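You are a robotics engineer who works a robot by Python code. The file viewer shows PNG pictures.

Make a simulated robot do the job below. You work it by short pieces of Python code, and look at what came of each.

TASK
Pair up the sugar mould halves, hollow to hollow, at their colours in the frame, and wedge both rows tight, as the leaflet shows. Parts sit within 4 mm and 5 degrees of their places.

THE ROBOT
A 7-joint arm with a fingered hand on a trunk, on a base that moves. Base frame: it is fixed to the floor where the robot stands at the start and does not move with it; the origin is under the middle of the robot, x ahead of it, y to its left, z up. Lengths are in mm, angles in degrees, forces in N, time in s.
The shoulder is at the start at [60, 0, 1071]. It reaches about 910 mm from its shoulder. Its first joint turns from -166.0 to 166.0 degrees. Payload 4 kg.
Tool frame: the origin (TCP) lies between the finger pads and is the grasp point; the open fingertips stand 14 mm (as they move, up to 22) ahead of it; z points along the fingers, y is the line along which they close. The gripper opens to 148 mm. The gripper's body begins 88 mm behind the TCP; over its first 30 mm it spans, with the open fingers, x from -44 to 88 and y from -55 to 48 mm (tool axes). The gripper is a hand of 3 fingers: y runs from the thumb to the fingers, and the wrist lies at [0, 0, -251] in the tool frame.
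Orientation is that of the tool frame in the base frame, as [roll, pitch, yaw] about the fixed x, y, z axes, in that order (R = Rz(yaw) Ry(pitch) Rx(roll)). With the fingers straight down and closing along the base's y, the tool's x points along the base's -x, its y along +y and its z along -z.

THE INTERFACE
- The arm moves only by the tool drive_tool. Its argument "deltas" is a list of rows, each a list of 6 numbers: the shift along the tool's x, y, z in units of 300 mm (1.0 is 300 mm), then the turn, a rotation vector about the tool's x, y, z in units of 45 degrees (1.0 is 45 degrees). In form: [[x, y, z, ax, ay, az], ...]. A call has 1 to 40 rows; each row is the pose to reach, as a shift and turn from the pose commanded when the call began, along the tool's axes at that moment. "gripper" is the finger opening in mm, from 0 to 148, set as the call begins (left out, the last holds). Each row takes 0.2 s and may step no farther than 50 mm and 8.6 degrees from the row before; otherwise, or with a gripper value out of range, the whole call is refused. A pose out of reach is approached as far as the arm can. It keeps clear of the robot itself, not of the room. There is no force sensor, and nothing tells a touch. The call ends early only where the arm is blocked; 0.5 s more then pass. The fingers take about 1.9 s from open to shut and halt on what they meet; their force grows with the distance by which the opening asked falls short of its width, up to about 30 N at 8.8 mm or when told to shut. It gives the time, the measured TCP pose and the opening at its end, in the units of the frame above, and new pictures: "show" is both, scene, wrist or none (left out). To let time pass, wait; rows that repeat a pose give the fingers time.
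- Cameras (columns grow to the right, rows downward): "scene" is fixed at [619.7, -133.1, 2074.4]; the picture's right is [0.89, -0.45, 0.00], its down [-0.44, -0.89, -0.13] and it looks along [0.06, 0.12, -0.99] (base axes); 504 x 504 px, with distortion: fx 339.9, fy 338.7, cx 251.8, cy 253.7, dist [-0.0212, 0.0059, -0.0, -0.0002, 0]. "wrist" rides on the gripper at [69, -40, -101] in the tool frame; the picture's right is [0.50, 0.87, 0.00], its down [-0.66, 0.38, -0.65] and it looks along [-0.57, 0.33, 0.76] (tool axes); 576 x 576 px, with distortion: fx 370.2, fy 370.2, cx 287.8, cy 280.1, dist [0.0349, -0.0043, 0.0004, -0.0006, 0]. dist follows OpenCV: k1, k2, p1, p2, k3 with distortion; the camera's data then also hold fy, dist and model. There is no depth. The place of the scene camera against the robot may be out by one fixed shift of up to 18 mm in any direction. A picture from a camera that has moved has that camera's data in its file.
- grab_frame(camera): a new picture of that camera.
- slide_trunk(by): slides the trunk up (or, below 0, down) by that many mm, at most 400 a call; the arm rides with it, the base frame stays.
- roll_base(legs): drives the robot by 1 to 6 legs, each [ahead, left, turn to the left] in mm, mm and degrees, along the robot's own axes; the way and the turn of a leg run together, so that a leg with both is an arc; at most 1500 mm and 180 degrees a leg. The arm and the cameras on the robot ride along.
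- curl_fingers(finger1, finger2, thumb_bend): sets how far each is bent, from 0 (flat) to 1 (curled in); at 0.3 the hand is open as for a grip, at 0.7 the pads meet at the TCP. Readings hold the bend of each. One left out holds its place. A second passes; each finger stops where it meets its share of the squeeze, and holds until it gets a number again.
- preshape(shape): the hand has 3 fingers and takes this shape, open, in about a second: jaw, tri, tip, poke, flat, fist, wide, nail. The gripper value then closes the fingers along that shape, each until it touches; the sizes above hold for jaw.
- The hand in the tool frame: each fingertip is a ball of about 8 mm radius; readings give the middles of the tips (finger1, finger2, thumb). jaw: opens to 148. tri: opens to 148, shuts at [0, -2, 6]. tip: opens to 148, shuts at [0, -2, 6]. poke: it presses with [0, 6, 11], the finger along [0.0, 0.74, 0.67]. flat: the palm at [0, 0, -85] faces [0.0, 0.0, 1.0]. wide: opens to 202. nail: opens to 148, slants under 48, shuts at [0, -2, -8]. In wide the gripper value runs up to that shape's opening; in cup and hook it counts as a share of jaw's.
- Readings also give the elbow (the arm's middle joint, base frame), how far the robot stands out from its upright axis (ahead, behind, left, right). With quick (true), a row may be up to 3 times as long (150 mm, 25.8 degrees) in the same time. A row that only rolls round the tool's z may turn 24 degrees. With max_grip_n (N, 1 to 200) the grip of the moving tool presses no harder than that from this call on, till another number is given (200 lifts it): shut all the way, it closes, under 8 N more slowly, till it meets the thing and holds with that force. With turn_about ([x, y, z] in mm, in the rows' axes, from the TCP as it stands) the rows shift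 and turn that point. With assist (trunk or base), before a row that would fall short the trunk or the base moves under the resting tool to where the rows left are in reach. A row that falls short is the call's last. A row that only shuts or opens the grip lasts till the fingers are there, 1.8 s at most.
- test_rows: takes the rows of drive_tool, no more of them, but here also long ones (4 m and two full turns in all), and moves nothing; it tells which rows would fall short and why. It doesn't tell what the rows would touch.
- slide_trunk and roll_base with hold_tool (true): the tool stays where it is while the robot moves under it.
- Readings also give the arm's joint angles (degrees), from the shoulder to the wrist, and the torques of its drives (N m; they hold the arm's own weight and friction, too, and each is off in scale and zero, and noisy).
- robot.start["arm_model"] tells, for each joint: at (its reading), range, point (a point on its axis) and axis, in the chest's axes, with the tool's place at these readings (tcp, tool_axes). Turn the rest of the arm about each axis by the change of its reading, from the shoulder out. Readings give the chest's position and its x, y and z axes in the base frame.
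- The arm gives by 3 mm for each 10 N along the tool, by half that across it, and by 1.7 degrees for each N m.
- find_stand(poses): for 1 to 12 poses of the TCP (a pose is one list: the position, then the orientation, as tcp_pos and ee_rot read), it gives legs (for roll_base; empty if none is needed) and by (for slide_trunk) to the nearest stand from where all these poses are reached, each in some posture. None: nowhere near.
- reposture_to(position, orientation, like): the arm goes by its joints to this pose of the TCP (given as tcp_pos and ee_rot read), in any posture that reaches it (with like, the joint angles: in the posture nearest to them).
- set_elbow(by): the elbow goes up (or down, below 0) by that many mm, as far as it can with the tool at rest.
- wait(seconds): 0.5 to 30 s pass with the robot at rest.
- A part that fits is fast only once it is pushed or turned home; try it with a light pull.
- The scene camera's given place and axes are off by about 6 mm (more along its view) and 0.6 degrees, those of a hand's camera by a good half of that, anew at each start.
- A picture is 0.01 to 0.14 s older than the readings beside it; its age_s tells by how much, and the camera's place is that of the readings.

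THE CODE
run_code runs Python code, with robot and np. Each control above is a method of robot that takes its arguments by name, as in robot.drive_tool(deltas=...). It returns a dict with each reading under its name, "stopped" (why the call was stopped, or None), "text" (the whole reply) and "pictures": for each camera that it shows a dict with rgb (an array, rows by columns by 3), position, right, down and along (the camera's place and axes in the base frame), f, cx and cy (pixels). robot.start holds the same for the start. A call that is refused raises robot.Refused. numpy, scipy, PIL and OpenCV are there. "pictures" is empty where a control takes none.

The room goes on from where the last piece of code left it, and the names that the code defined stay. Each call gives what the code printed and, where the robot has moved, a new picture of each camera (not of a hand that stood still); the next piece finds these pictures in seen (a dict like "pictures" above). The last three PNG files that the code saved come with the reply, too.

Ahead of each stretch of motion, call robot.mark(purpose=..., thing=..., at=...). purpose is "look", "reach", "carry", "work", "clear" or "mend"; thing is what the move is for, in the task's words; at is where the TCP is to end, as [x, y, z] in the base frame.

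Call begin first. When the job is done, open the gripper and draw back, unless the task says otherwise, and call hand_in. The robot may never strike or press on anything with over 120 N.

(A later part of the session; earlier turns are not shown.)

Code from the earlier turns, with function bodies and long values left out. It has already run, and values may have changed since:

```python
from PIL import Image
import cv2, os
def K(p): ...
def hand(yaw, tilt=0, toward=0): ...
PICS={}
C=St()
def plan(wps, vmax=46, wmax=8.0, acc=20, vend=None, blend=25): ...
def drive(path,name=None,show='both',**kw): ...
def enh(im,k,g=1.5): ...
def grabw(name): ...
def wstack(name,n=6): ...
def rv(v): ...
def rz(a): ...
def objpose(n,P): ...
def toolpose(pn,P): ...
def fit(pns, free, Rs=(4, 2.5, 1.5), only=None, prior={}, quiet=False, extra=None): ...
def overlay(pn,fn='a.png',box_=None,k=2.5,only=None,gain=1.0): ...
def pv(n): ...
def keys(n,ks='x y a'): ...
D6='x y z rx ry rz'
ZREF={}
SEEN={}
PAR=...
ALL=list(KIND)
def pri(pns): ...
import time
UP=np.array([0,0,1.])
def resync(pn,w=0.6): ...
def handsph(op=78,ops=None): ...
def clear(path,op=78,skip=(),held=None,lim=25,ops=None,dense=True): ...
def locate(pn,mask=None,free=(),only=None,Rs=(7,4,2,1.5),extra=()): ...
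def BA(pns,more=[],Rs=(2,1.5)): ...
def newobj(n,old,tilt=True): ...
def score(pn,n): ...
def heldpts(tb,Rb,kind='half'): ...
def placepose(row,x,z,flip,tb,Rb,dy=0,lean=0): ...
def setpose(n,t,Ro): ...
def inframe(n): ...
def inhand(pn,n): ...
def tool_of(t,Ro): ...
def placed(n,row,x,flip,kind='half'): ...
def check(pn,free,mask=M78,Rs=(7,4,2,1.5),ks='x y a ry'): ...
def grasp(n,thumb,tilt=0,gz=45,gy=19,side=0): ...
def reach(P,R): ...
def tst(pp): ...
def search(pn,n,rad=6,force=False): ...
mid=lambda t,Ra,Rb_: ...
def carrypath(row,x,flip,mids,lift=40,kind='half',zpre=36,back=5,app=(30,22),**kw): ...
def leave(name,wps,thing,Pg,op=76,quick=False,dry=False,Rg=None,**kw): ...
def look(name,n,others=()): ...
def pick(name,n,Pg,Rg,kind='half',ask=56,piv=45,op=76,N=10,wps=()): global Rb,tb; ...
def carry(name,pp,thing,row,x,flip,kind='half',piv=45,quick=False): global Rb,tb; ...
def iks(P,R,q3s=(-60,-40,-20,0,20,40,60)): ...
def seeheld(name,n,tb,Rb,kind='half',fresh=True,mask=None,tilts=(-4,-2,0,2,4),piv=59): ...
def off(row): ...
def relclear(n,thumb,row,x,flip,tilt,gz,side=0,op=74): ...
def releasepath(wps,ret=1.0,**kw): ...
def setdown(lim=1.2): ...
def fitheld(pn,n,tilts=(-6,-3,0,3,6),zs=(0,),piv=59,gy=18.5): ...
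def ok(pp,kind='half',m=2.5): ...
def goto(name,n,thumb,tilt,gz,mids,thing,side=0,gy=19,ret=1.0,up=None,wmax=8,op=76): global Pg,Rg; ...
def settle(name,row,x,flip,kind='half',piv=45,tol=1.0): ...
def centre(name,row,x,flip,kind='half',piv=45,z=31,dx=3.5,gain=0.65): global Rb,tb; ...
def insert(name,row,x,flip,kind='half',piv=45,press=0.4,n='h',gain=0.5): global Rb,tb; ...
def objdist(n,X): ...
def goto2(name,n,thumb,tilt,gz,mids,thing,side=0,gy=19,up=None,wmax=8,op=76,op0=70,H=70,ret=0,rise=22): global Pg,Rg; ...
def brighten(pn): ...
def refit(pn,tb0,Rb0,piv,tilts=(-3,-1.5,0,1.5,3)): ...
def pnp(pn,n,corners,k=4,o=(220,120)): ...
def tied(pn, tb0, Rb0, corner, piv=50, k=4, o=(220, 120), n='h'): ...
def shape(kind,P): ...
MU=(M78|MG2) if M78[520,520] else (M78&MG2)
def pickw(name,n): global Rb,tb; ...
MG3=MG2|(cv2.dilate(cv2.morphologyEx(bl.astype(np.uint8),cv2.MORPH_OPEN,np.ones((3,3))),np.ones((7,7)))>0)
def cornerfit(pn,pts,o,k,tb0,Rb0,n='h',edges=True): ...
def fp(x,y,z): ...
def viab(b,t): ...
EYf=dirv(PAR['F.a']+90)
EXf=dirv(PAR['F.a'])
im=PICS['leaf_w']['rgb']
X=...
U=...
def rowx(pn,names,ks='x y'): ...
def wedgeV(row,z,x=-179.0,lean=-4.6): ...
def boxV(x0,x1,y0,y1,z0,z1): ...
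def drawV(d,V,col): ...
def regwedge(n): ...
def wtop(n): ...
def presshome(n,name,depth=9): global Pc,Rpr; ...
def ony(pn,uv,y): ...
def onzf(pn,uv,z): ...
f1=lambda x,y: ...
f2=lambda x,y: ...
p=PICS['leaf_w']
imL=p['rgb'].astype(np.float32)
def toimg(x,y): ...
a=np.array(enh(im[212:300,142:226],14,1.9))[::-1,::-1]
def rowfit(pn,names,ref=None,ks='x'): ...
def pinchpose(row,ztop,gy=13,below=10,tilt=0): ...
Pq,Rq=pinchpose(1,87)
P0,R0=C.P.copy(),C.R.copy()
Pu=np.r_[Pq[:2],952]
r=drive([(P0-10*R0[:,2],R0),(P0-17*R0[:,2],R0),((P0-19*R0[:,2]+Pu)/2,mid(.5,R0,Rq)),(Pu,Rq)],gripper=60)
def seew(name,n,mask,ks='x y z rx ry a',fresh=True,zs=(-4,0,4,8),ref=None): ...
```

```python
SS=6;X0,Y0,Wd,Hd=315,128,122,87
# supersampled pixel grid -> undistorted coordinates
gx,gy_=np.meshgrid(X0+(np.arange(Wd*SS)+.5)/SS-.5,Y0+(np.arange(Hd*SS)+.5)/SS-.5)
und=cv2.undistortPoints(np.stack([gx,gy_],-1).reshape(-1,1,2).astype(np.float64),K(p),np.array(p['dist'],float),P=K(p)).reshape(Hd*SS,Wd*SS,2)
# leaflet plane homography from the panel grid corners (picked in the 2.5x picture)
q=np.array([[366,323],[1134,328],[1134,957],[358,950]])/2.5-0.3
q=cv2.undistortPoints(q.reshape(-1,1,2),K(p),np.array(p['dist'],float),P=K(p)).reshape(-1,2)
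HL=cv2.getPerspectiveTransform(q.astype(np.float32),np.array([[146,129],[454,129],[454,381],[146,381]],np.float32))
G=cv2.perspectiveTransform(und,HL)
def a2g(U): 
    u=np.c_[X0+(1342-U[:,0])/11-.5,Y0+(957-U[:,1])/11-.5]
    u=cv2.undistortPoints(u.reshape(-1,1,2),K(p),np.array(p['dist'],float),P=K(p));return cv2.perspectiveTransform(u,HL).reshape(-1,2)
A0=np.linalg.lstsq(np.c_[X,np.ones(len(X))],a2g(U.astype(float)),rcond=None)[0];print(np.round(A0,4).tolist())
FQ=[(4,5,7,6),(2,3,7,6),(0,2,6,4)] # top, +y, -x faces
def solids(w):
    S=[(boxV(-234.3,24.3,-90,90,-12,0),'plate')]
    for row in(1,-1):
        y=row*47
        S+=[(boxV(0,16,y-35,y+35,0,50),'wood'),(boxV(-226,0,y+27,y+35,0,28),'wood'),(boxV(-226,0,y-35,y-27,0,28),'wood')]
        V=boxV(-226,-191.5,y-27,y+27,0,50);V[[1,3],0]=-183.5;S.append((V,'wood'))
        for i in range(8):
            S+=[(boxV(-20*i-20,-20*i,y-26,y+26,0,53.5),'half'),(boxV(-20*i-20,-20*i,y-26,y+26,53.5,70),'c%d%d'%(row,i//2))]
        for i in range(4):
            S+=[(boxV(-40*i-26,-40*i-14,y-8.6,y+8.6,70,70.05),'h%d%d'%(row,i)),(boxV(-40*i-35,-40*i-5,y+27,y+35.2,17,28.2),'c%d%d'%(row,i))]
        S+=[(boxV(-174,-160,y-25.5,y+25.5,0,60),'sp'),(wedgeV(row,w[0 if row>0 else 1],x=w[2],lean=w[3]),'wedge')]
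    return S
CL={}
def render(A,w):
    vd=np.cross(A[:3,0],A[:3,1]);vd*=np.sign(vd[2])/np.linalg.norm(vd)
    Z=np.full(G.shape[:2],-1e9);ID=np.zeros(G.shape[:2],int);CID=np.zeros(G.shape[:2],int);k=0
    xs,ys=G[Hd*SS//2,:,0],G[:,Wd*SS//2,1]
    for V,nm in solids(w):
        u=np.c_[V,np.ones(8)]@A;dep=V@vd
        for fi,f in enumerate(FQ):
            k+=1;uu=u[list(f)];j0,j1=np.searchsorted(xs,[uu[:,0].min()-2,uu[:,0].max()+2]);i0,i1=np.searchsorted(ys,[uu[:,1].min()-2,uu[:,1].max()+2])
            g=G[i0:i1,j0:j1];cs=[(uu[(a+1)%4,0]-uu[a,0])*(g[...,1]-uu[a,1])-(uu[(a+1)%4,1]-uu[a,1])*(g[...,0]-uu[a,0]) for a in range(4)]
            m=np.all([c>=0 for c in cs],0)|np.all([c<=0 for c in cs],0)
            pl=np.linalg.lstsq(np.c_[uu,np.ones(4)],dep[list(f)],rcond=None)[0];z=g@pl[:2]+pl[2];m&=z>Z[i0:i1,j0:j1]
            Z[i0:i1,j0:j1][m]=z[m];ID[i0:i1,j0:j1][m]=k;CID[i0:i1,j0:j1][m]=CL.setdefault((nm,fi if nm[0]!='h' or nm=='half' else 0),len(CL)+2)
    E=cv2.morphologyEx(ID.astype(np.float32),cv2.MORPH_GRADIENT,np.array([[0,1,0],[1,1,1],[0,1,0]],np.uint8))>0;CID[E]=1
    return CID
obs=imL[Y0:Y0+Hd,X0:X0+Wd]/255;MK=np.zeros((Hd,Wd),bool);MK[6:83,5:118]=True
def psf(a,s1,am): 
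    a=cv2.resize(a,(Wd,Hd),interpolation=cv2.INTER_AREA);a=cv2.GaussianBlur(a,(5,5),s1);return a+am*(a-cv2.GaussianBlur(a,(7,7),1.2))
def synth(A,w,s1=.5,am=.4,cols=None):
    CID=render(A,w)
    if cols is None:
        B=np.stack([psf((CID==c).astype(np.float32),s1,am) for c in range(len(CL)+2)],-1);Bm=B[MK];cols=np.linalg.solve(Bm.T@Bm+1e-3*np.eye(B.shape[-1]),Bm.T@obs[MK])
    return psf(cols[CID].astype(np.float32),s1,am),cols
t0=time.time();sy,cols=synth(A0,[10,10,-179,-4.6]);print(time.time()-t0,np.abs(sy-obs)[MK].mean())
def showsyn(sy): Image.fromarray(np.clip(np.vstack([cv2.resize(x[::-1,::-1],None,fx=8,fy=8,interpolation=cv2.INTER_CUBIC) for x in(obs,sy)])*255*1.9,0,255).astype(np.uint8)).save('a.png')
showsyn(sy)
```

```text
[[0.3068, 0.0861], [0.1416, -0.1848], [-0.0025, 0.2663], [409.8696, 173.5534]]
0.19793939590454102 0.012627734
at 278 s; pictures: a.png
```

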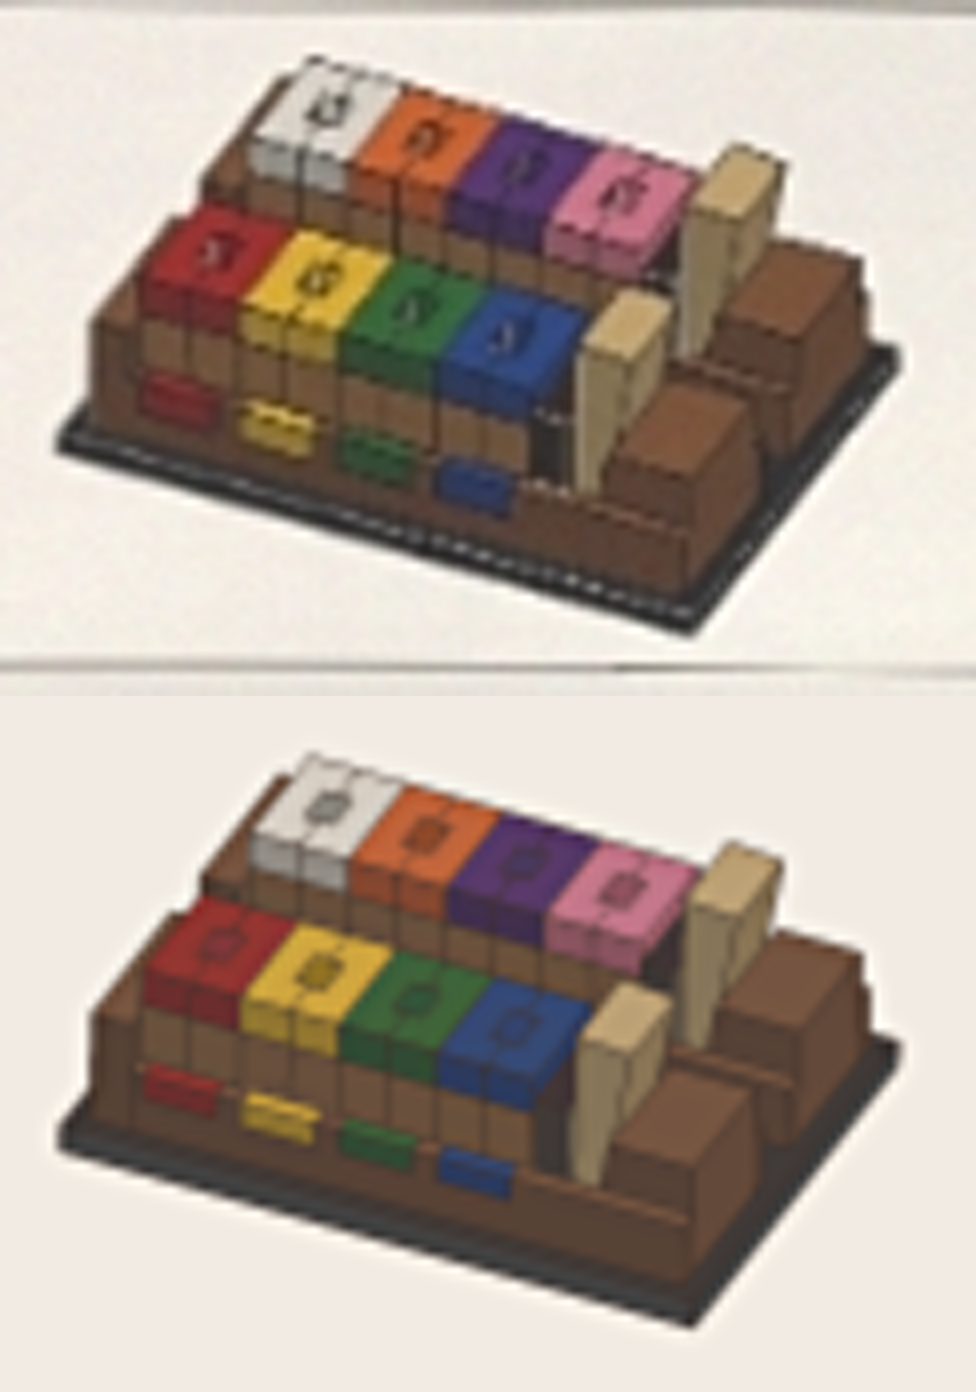

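```python
_sol=solids
def solids(w):
    S=_sol(w)
    for V,nm in S:
        if nm[0]=='c' and V[0,2]==17: V[:4,2]=14
    return S
cenX=np.array([-105,0,40.])
def unpack(x):
    A=A0.copy();dA=x[:6].reshape(3,2)/np.array([[110],[70],[40]]);A[:3]+=dA;A[3]+=x[6:8]-cenX@dA
    return A,[10+x[8]*3.5,10+x[9]*3.5,-179+x[10]*3,-4.6+x[11]*4]
x=np.zeros(12)
for it in range(7):
    A,w=unpack(x);sy,cols=synth(A,w);r0=(sy-obs)[MK].ravel();wt=1/np.sqrt(1+(r0/0.025)**2)
    J=[]
    for i in range(12):
        d=np.zeros(12);d[i]=0.2
        J.append(((synth(*unpack(x+d),cols=cols)[0]-synth(*unpack(x-d),cols=cols)[0])[MK].ravel())/0.4)
    J=np.array(J).T*wt[:,None];dx=np.linalg.lstsq(J,-r0*wt,rcond=None)[0];x+=dx
    print(it,round(float(np.abs(r0).mean()),5),np.round(unpack(x)[1],2).tolist())
A,w=unpack(x);print(np.round(A,4).tolist());showsyn(synth(A,w)[0])
print('tops',[round(float(wedgeV(1,z,w[2],w[3])[4:,2].mean()),2) for z in w[:2]],wedgeV(1,w[0],w[2],w[3])[[0,1,4,5]].round(1).tolist())
```

```text
0 0.01249 [11.19, 11.3, -178.3, -5.58]
1 0.01119 [12.0, 12.19, -178.35, -5.81]
2 0.01066 [12.54, 12.88, -178.39, -6.01]
3 0.01049 [12.89, 13.29, -178.44, -6.11]
4 0.01044 [13.06, 13.48, -178.59, -6.06]
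5 0.01044 [13.21, 13.57, -178.61, -6.11]
6 0.01043 [13.31, 13.61, -178.59, -6.17]
[[0.3056, 0.0889], [0.1434, -0.1889], [0.0004, 0.2606], [409.6255, 173.9127]]
tops [92.85, 93.15] [[-183.1, 27.2, 12.8], [-174.1, 27.2, 13.8], [-198.3, 27.2, 91.6], [-176.0, 27.2, 94.1]]
at 278 s; pictures: a.png
```

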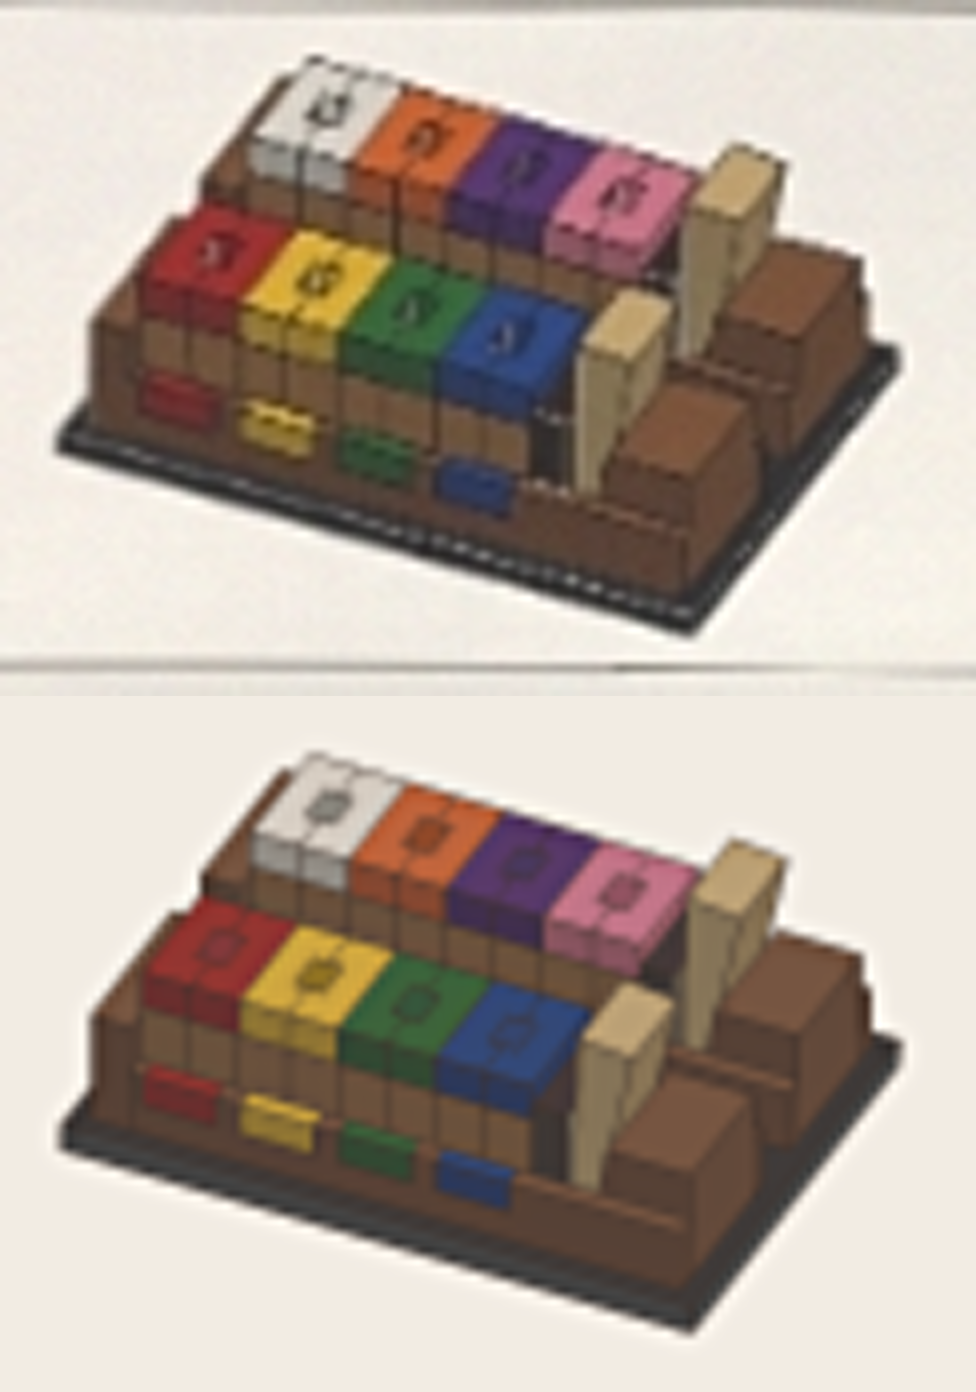

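```python
def wedgeV2(row,z,x,lean,T,Wd_):
    V=np.array([[sx*(T if zz else T-13.3)/2,sy*Wd_/2,zz] for zz in(0,80) for sy in(-1,1) for sx in(-1,1)],float)-[0,0,80]
    return V@rv([0,lean,0]).T+[x,row*47,z]
def solids(w):
    zA,zB,xt,lean,T,Ww,pit,pz,hb=w
    S=[(boxV(-234.3,24.3,-90,90,-12,0),'plate')]
    for row in(1,-1):
        y=row*47
        S+=[(boxV(0,16,y-35,y+35,0,50),'wood'),(boxV(-226,0,y+27,y+35,0,28),'wood'),(boxV(-226,0,y-35,y-27,0,28),'wood')]
        V=boxV(-226,-191.5,y-27,y+27,0,50);V[[1,3],0]=-183.5;S.append((V,'wood'))
        for i in range(8):
            S+=[(boxV(-pit*i-pit,-pit*i,y-26,y+26,0,hb),'half'),(boxV(-pit*i-pit,-pit*i,y-26,y+26,hb,70),'c%d%d'%(row,i//2))]
        for i in range(4):
            xc=-pit*(2*i+1);S+=[(boxV(xc-6,xc+6,y-8.6,y+8.6,70,70.05),'h%d%d'%(row,i)),(boxV(xc-15,xc+15,y+27,y+35.2,pz,28.2),'c%d%d'%(row,i))]
        S+=[(boxV(-8*pit-14,-8*pit,y-25.5,y+25.5,0,60),'sp'),(wedgeV2(row,zA if row>0 else zB,xt,lean,T,Ww),'wedge')]
    return S
_render=render
def mkrender(kk):
    def rr(A,w):
        C_=_render(A,w)
        if kk: C_[cv2.dilate((C_==1).astype(np.uint8),np.array([[0,1,0],[1,1,1],[0,1,0]],np.uint8),iterations=kk)>0]=1
        return C_
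    return rr
A0=A.copy();w0=np.array([92,92,-186.5,-4.7,22.4,40,20,14,53.5]);ws=np.array([3.5,3.5,3,4,5,6,.4,4,4])
def unpack(x):
    A=A0.copy();dA=x[:6].reshape(3,2)/np.array([[110],[70],[40]]);A[:3]+=dA;A[3]+=x[6:8]-cenX@dA
    return A,w0+x[8:]*ws
for kk,freei in[(0,list(range(17))),(1,list(range(17))),(1,[i for i in range(17) if i not in(11,12,13)])]:
    render=mkrender(kk);x=np.zeros(17)
    for it in range(6):
        A,w=unpack(x);sy,cols=synth(A,w);r0=(sy-obs)[MK].ravel();wt=1/np.sqrt(1+(r0/0.03)**2);J=[]
        for i in freei:
            d=np.zeros(17);d[i]=0.2
            J.append(((synth(*unpack(x+d),cols=cols)[0]-synth(*unpack(x-d),cols=cols)[0])[MK].ravel())/0.4)
        J=np.array(J).T*wt[:,None];x[freei]+=1.4*np.linalg.lstsq(J,-r0*wt,rcond=None)[0]
    print(kk,round(float(np.abs(r0).mean()),5),np.round(unpack(x)[1],2).tolist(),np.round(unpack(x)[0],4).tolist())
showsyn(synth(*unpack(x))[0])
```

```text
0 0.01031 [92.26, 92.47, -186.66, -5.66, 22.91, 41.25, 19.99, 12.41, 52.55] [[0.3057, 0.089], [0.1432, -0.1887], [-0.0002, 0.261], [409.6405, 173.9085]]
1 0.01082 [92.14, 92.31, -186.81, -6.6, 22.94, 41.46, 19.99, 12.07, 52.31] [[0.305, 0.0888], [0.1424, -0.1877], [-0.0003, 0.2603], [409.588, 173.9034]]
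1 0.01097 [92.3, 92.73, -186.47, -4.7, 22.4, 40.0, 19.97, 12.11, 52.28] [[0.3052, 0.0889], [0.1424, -0.1878], [-0.0012, 0.2601], [409.6151, 173.92]]
at 278 s; pictures: a.png
```

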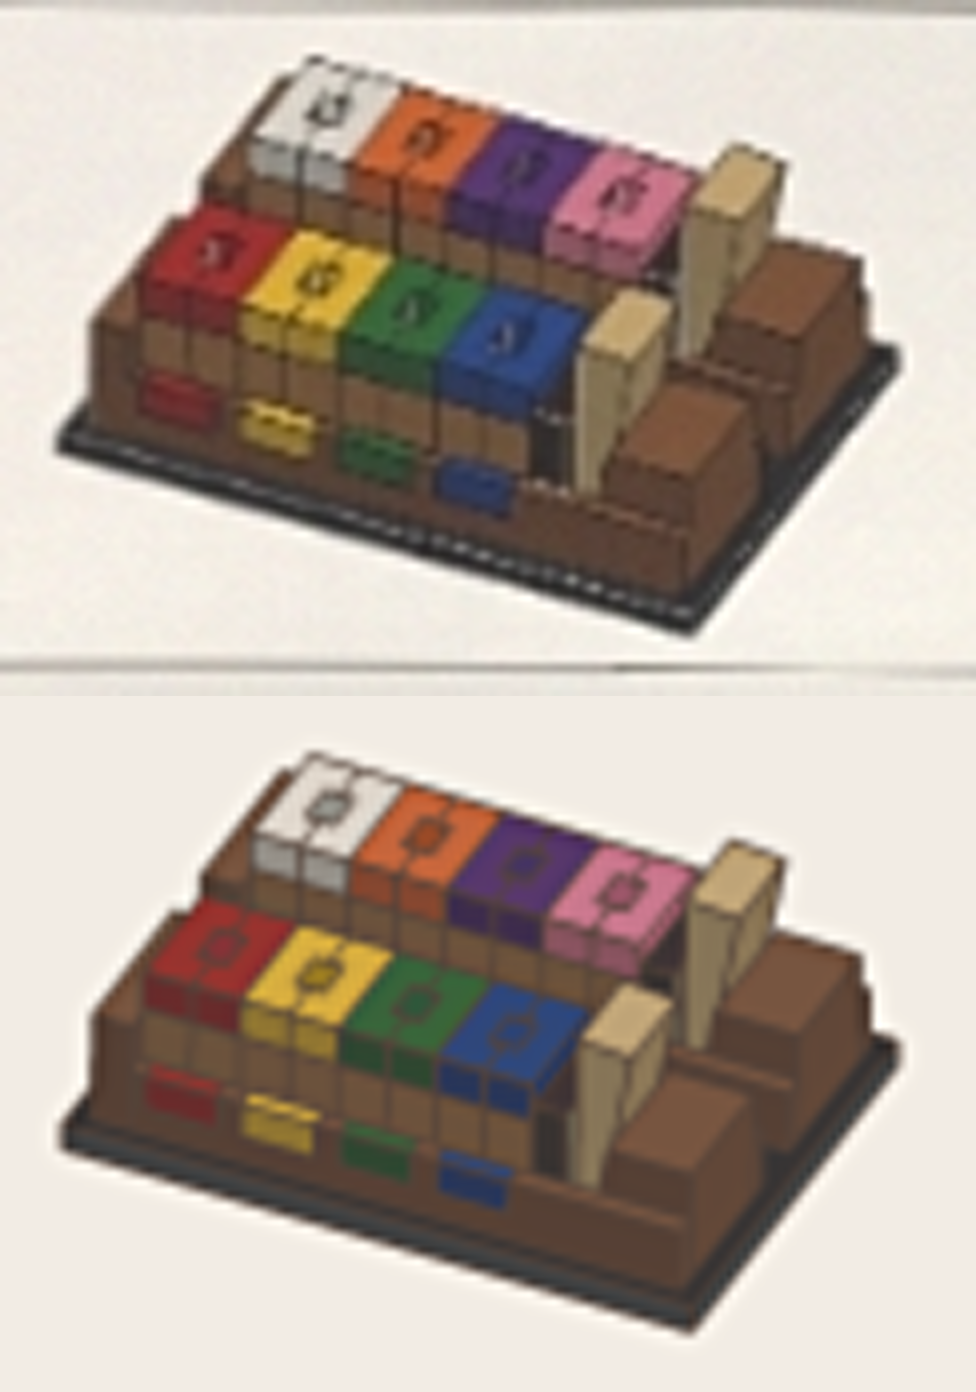

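```python
sv=dict(PAR)
for pn,n in[('s1a_w','s1'),('s2a_w','s2')]:
    SEEN[pn]=list(set(SEEN[pn])|{n})
    fit([pn],keys(n)+['sT','sW'],Rs=(2,1.5,1.5),only=[n],quiet=True);print(pn,round(PAR['sT'],2),round(PAR['sW'],2),round(PAR['sH'],2));PAR.update(sv)
wstack('k2r_w',6)
for pn in ['k2q_w','k2d_w','k2r_w']: rowfit(pn,['A2','A3','A4','A5','A6','A7','B4','B5','B6','B7'],ref=['F'])
for pn in ['k2q_w','k2d_w','k2r_w']: rowfit(pn,['A2','A3','A4','A5','A6','A7'])
enh(PICS['k2r_w']['rgb'][120:330,230:440],6,1.4).save('a.png')
enh(PICS['k2p_w']['rgb'][100:200,300:400],12,1.6).save('b.png')
```

```text
s1a_w 14.74 50.64 59.56
s2a_w 14.59 51.12 59.56
k2q_w [('A3', -70.29, 47.16, 0.78), ('A4', -91.5, 46.29, 0.42), ('A5', -109.57, 46.66, 0.79), ('A6', -129.5, 46.2, 0.75), ('A7', -149.82, 46.52, 0.76), ('B4', -89.04, -48.05, 0.64), ('B5', -109.24, -47.59, 0.47), ('B6', -129.51, -46.57, 0.66), ('B7', -149.88, -46.63, 0.56)]
k2d_w [('A4', -91.04, 45.85, 0.44), ('A5', -109.16, 46.18, 0.74), ('A6', -129.07, 45.8, 0.74), ('A7', -149.39, 46.16, 0.71), ('B4', -89.07, -48.14, 0.62), ('B5', -109.18, -47.69, 0.47), ('B6', -129.42, -46.74, 0.69), ('B7', -149.94, -46.64, 0.78)]
k2r_w [('A2', -48.39, 47.17, 0.46), ('A3', -69.25, 46.24, 0.83), ('A4', -89.23, 46.43, 0.84), ('A5', -109.86, 46.8, 0.65), ('A6', -129.78, 46.36, 0.75), ('A7', -149.2, 46.66, 0.77), ('B4', -89.41, -47.83, 0.67), ('B5', -109.42, -47.49, 0.48), ('B6', -129.76, -46.43, 0.67), ('B7', -149.97, -46.49, 0.7)]
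k2q_w [('A4', -90.82, 46.33, 0.52), ('A5', -110.39, 46.7, 0.85), ('A6', -130.27, 46.15, 0.74), ('A7', -150.2, 46.41, 0.84)]
k2d_w [('A4', -90.82, 46.33, 0.49), ('A5', -110.23, 46.62, 0.77), ('A6', -130.1, 46.14, 0.68), ('A7', -149.93, 46.43, 0.83)]
k2r_w [('A2', -49.07, 47.27, 0.43), ('A3', -70.23, 46.29, 0.87), ('A4', -90.15, 46.43, 0.84), ('A5', -110.47, 46.77, 0.59), ('A6', -130.37, 46.24, 0.78), ('A7', -149.55, 46.51, 0.81)]
at 278 s; pictures: a.png, b.png
```

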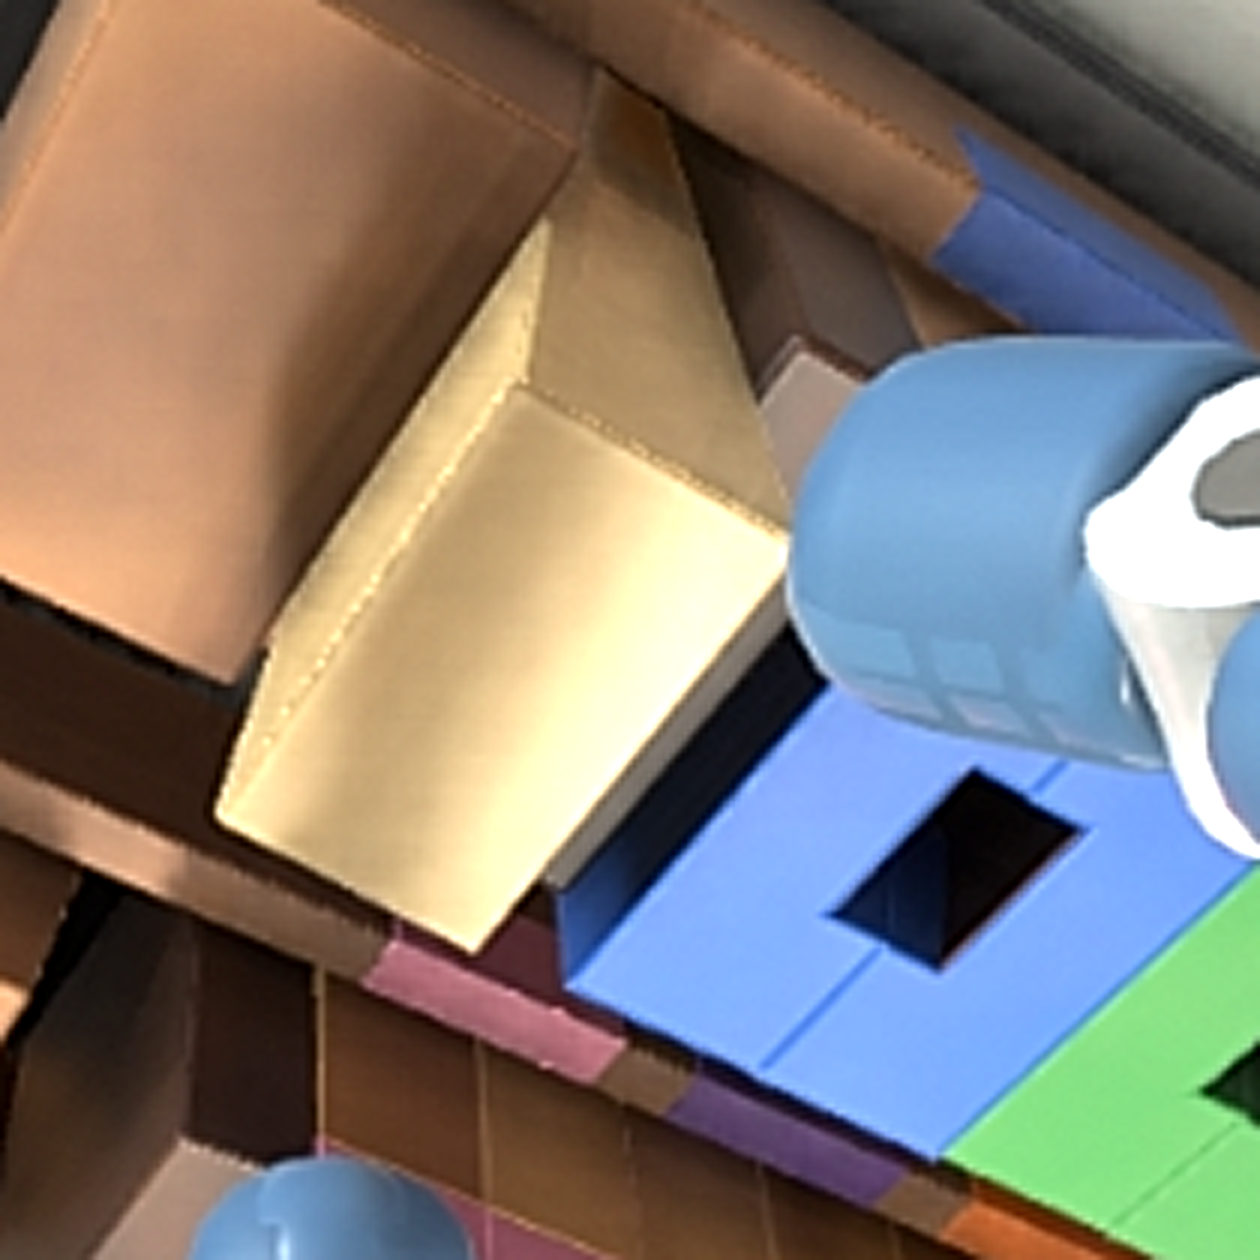

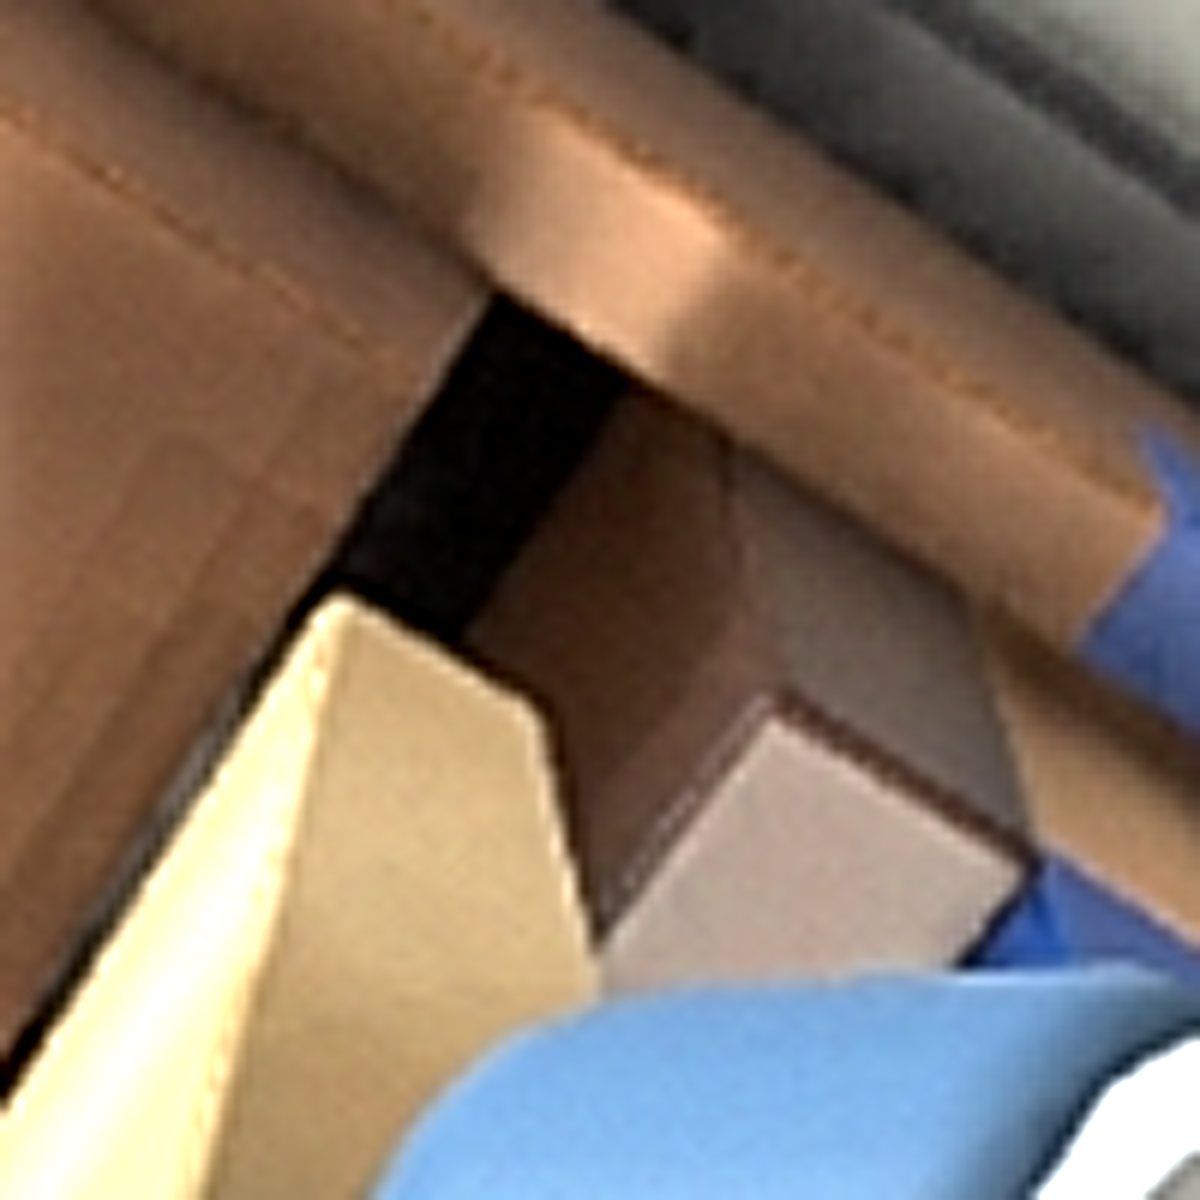

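```python
resync('k2r_w',1.0)
Pq,Rq=pinchpose(1,79.3,gy=15,below=10);Pq=Pq+0.3*EYf
robot.mark(purpose='mend',thing='wedge',at=Pq.round().tolist())
pp=plan([(Pq,Rq)],acc=14,vend=8,vmax=18);print(clear(pp,60,lim=8))
r=drive(pp);assert not r['stopped']
r=drive([(Pq+d*EXf,Rq) for d in(0,1.2,2.5,3,3)],gripper=37,max_grip_n=22);print(r['fingertips'],r['joint torques'])
time.sleep(0.4)
seew('k2s','WA',MG3,zs=(0,2));overlay('k2s_w',k=4,box_=(200,80,460,360))
```

```text
cmd error [ 0.1  1.  -0.2] [-0.04, -0.27, 0.28]
{'SA': (4.3, 'f2', 2), 'WA': (3.9, 'f2', 1)}
t 278.6 tcp [743.2, 174.3, 922.1] err [-0.4 -0.2  2.3] [0.29, -0.08, -0.22] open 59.8 q [-28.4, 38.6, -8.1, 99.3, 7.7, 42.6, 26.7] chest [223.1, 41.1, 1144.2]
t 280.9 tcp [748.2, 173.6, 921.0] err [ 1.7 -0.1  1.2] [0.25, 0.14, -0.12] open 40.5 q [-27.8, 39.0, -7.9, 98.3, 7.9, 43.2, 26.2] chest [223.6, 41.1, 1144.2]
[[25.6, 10.0, 4.3], [-24.0, 8.3, 3.9], [0.1, -15.0, -0.5]] [-0.75, -16.45, 0.49, -3.07, 0.21, 1.41, 0.0]
WA 0.66 {'pos': [-177.94, 43.68, -0.59], 'yaw': -1.2, 'lean_x': -4.88, 'lean_y': 2.68} top 79.03 seen tcp [747.4 173.4 919.1] cmd [746.5 173.7 919.8]
at 281 s; pictures: scene, wrist, a.png
```

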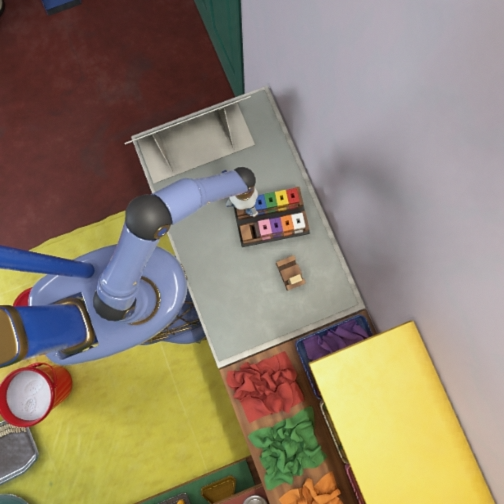

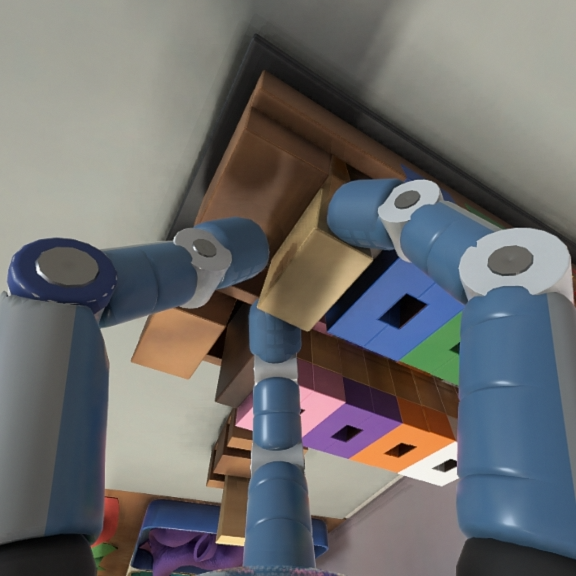

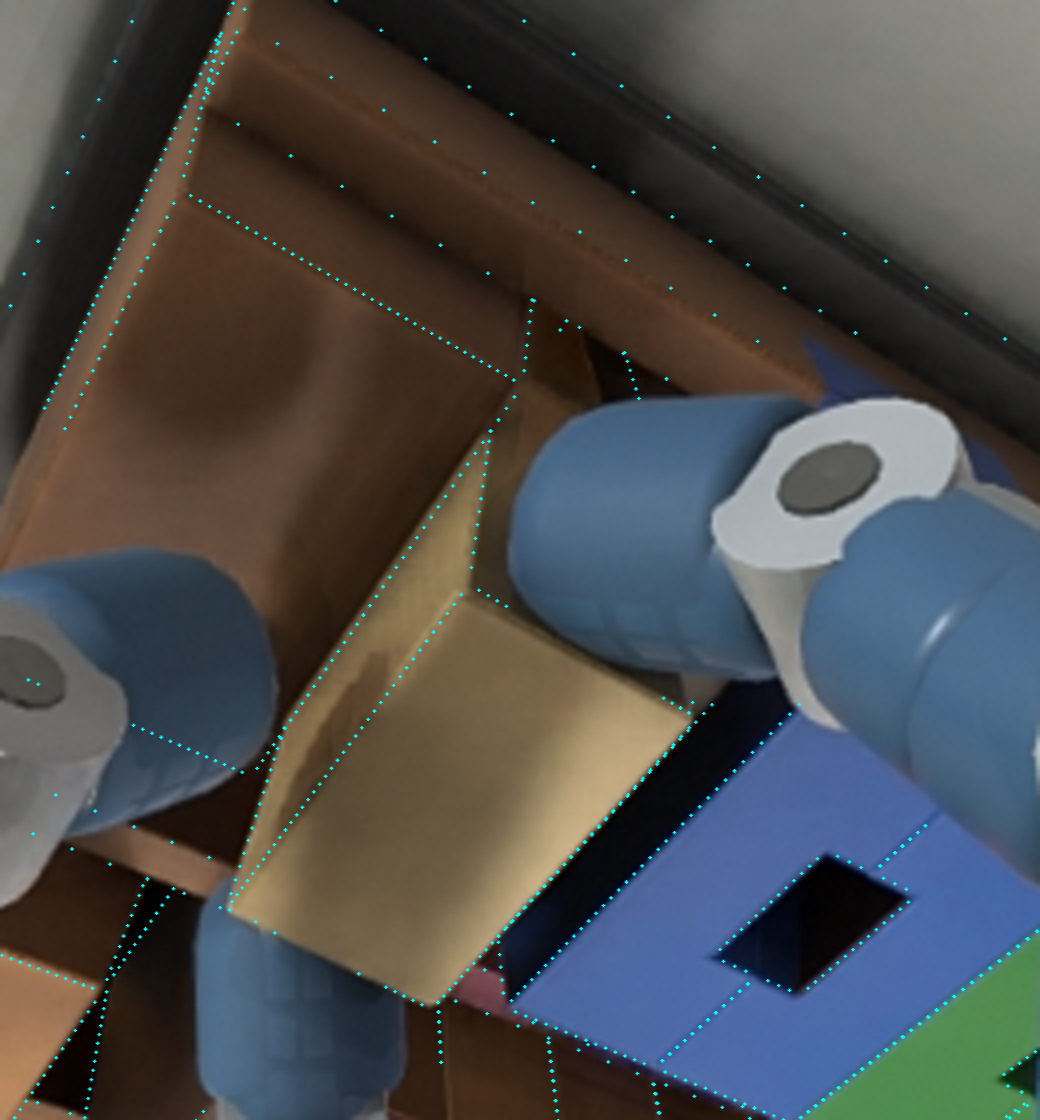

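```python
MG4=MG3.copy();tmp=np.zeros((576,576),np.uint8);cv2.fillPoly(tmp,[np.array([(0,240),(120,240),(190,215),(250,210),(276,235),(276,275),(200,315),(110,335),(110,576),(0,576)],np.int32)],1);MG4|=tmp>0
P0,R0=C.P.copy(),C.R.copy();axw=UP*np.cos(.082)-EXf*np.sin(.082)
robot.mark(purpose='mend',thing='wedge',at=(P0+8*axw).round().tolist())
r=drive([(P0+d*axw,R0) for d in(1.5,3,4.5,6,7.5)]);print(r['fingertips'],r['joint torques'])
time.sleep(0.5)
seew('k2t','WA',MG4,zs=(0,2,4,6));overlay('k2t_w',k=3,box_=(100,20,500,500));print(pv('k2t_w'))
```

```text
t 282.4 tcp [745.9, 173.8, 929.5] err [ 0.  -0.   2.2] [0.27, 0.23, -0.12] open 40.8 q [-27.9, 38.0, -8.0, 98.6, 7.8, 44.1, 26.3] chest [223.6, 41.0, 1144.2]
[[25.0, 9.5, 3.6], [-25.2, 9.8, 4.0], [0.5, -15.7, -0.5]] [-0.47, -16.38, 0.45, -4.24, 0.24, 0.99, -0.02]
WA 0.62 {'pos': [-178.06, 46.25, 6.13], 'yaw': 0.17, 'lean_x': -5.46, 'lean_y': -0.84} top 85.76 seen tcp [745.8 173.1 927.7] cmd [745.9 173.8 927.3]
{'x': -0.08, 'y': -0.72, 'z': -1.8, 'rx': -0.08, 'ry': -0.17, 'rz': -0.12}
at 282 s; pictures: scene, wrist, a.png
```

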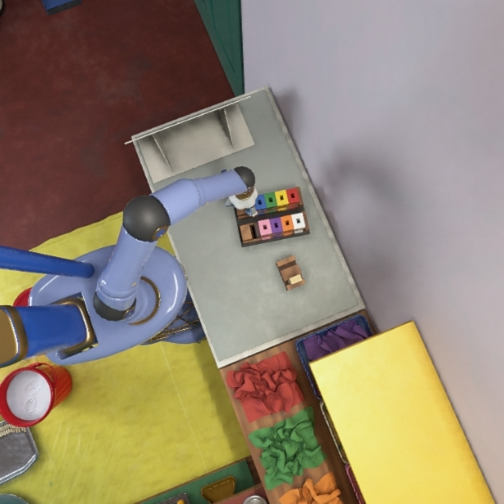

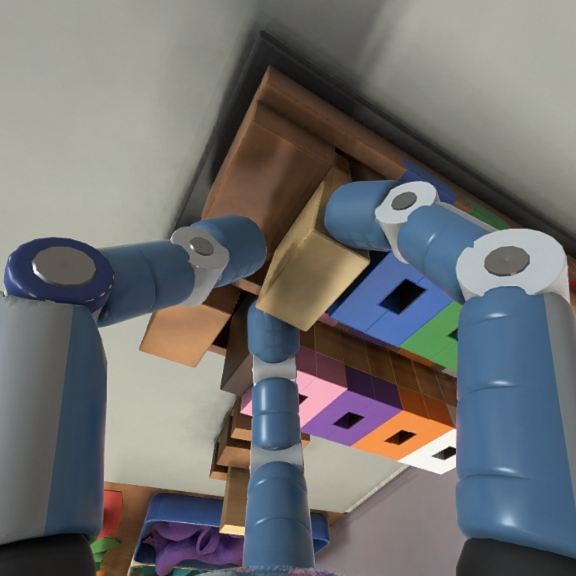

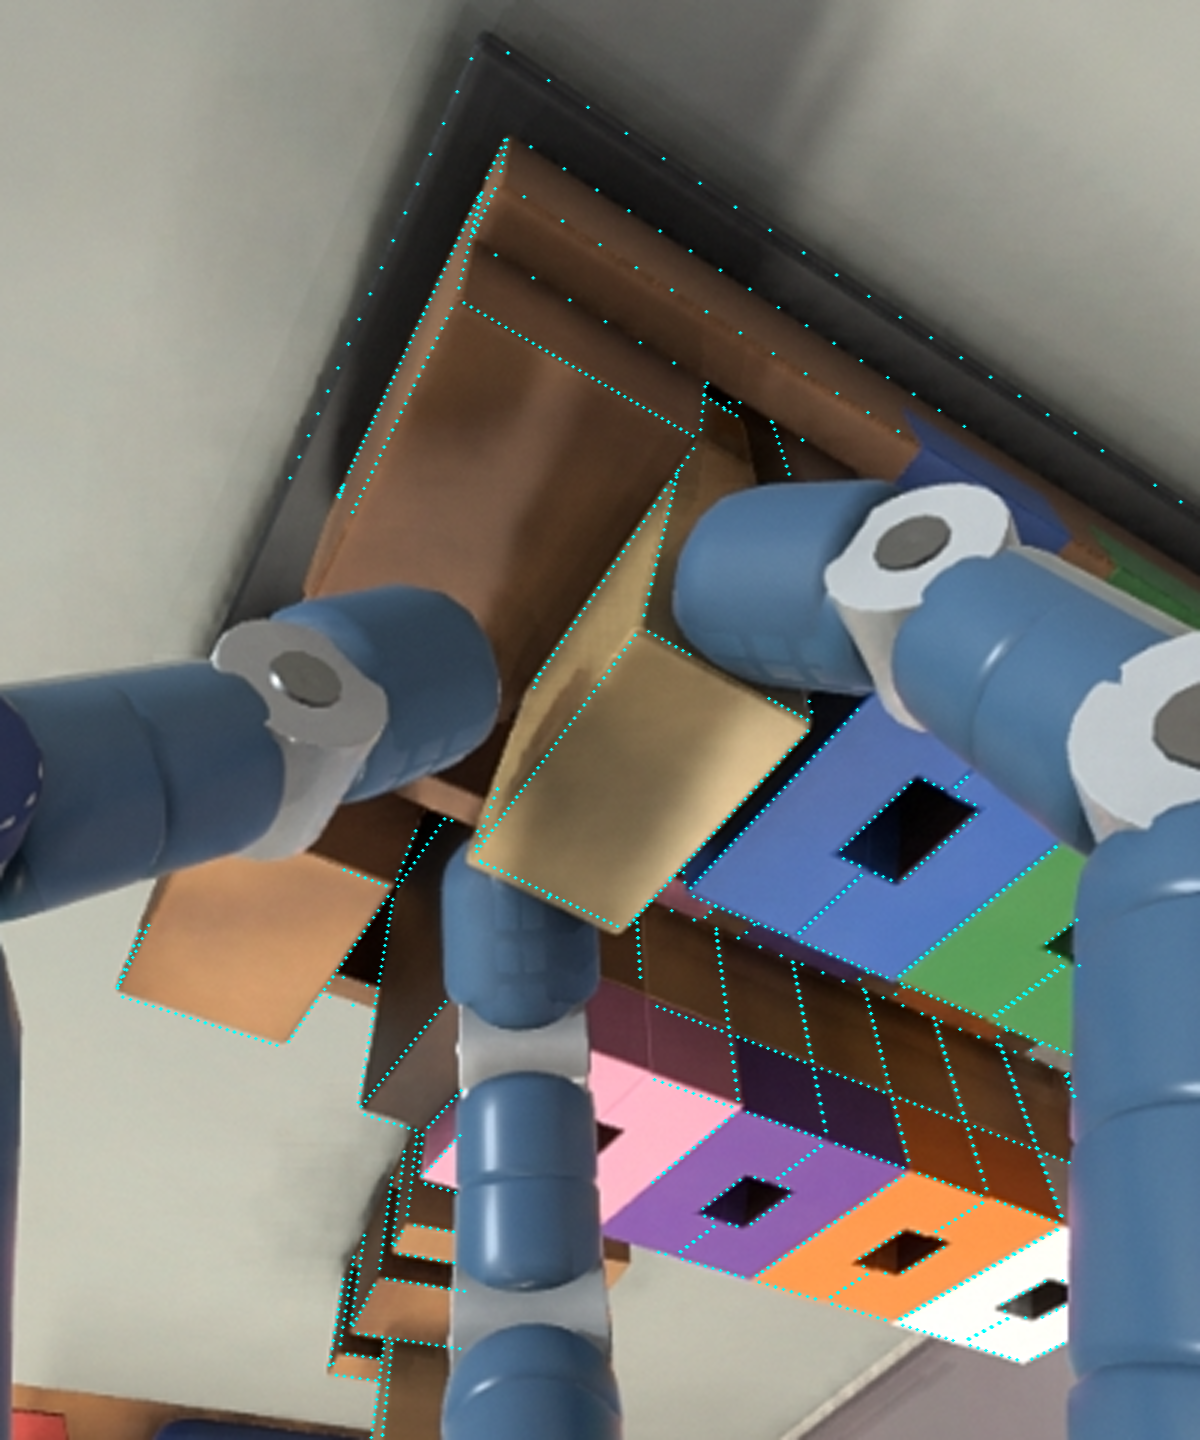

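```python
wstack('k2t_w',6)
def rowfit(pn,names,ref=None,ks='x y'):
    sv=dict(PAR)
    pr={k:(0,v[1]*1.5) for k,v in pri([pn]).items()}
    fit([pn],keys(pn,D6),Rs=(2,1.5,1.5),prior=pr,only=ref or ['F']+['B%d'%i for i in range(8)],quiet=True)
    out=[]
    for n in names:
        try:
            zr=ZREF.get(n)
            if 'z' in ks: PAR[n+'.z']=objpose(n,PAR)[0][2];ZREF.pop(n,None)
            fit([pn],keys(n,ks),Rs=(3,2,1.5),only=[n],quiet=True);d=inframe(n)['pos'];out.append((n,d,round(score(pn,n),2)))
        except Exception as e: pass
        if zr: ZREF[n]=zr
    PAR.update(sv);print(pn,out)
for pn in ['k2q_w','k2d_w','k2s_w','k2t_w']: rowfit(pn,['A5','A6','A7'],ks='x y z')
for pn in ['k2q_w','k2d_w','k2s_w','k2t_w']: rowfit(pn,['A5','A6','A7'])
def gam(a): return (255*(a/255.)**0.6).astype(np.uint8)
Image.fromarray(np.vstack([np.hstack([np.array(enh(gam(PICS[pn]['rgb'][130:220,295:375]),8,1.1)) for pn in pp_]) for pp_ in(['k2q_w','k2d_w'],['k2s_w','k2t_w'])])).save('a.png')
enh(gam(PICS['k2t_w']['rgb'][160:345,240:400]),7,1.0).save('b.png')
```

```text
k2q_w [('A5', [-110.23, 46.57, -0.16], 0.85), ('A6', [-133.53, 48.93, 3.31], 0.78), ('A7', [-150.32, 46.56, 0.18], 0.84)]
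k2d_w [('A5', [-110.36, 46.74, 0.12], 0.78), ('A6', [-133.85, 49.39, 3.43], 0.78), ('A7', [-149.92, 46.4, -0.04], 0.83)]
k2s_w [('A5', [-109.0, 45.76, -1.1], 0.91), ('A6', [-132.58, 48.1, 2.32], 0.77), ('A7', [-149.82, 46.34, 0.09], 0.89)]
k2t_w [('A5', [-109.8, 46.68, -0.5], 0.95), ('A6', [-134.14, 49.89, 3.96], 0.8), ('A7', [-150.2, 47.05, 0.1], 0.82)]
k2q_w [('A5', [-110.39, 46.7, 0.0], 0.85), ('A6', [-130.27, 46.15, 0.0], 0.74), ('A7', [-150.2, 46.41, 0.0], 0.84)]
k2d_w [('A5', [-110.23, 46.62, 0.0], 0.77), ('A6', [-130.1, 46.14, 0.0], 0.68), ('A7', [-149.93, 46.43, 0.0], 0.83)]
k2s_w [('A5', [-110.2, 46.72, 0.0], 0.77), ('A6', [-130.07, 46.02, 0.0], 0.69), ('A7', [-149.75, 46.26, 0.0], 0.89)]
k2t_w [('A5', [-110.31, 47.09, 0.0], 0.84), ('A6', [-130.2, 46.61, 0.0], 0.72), ('A7', [-150.1, 46.95, 0.0], 0.82)]
at 282 s; pictures: a.png, b.png
```

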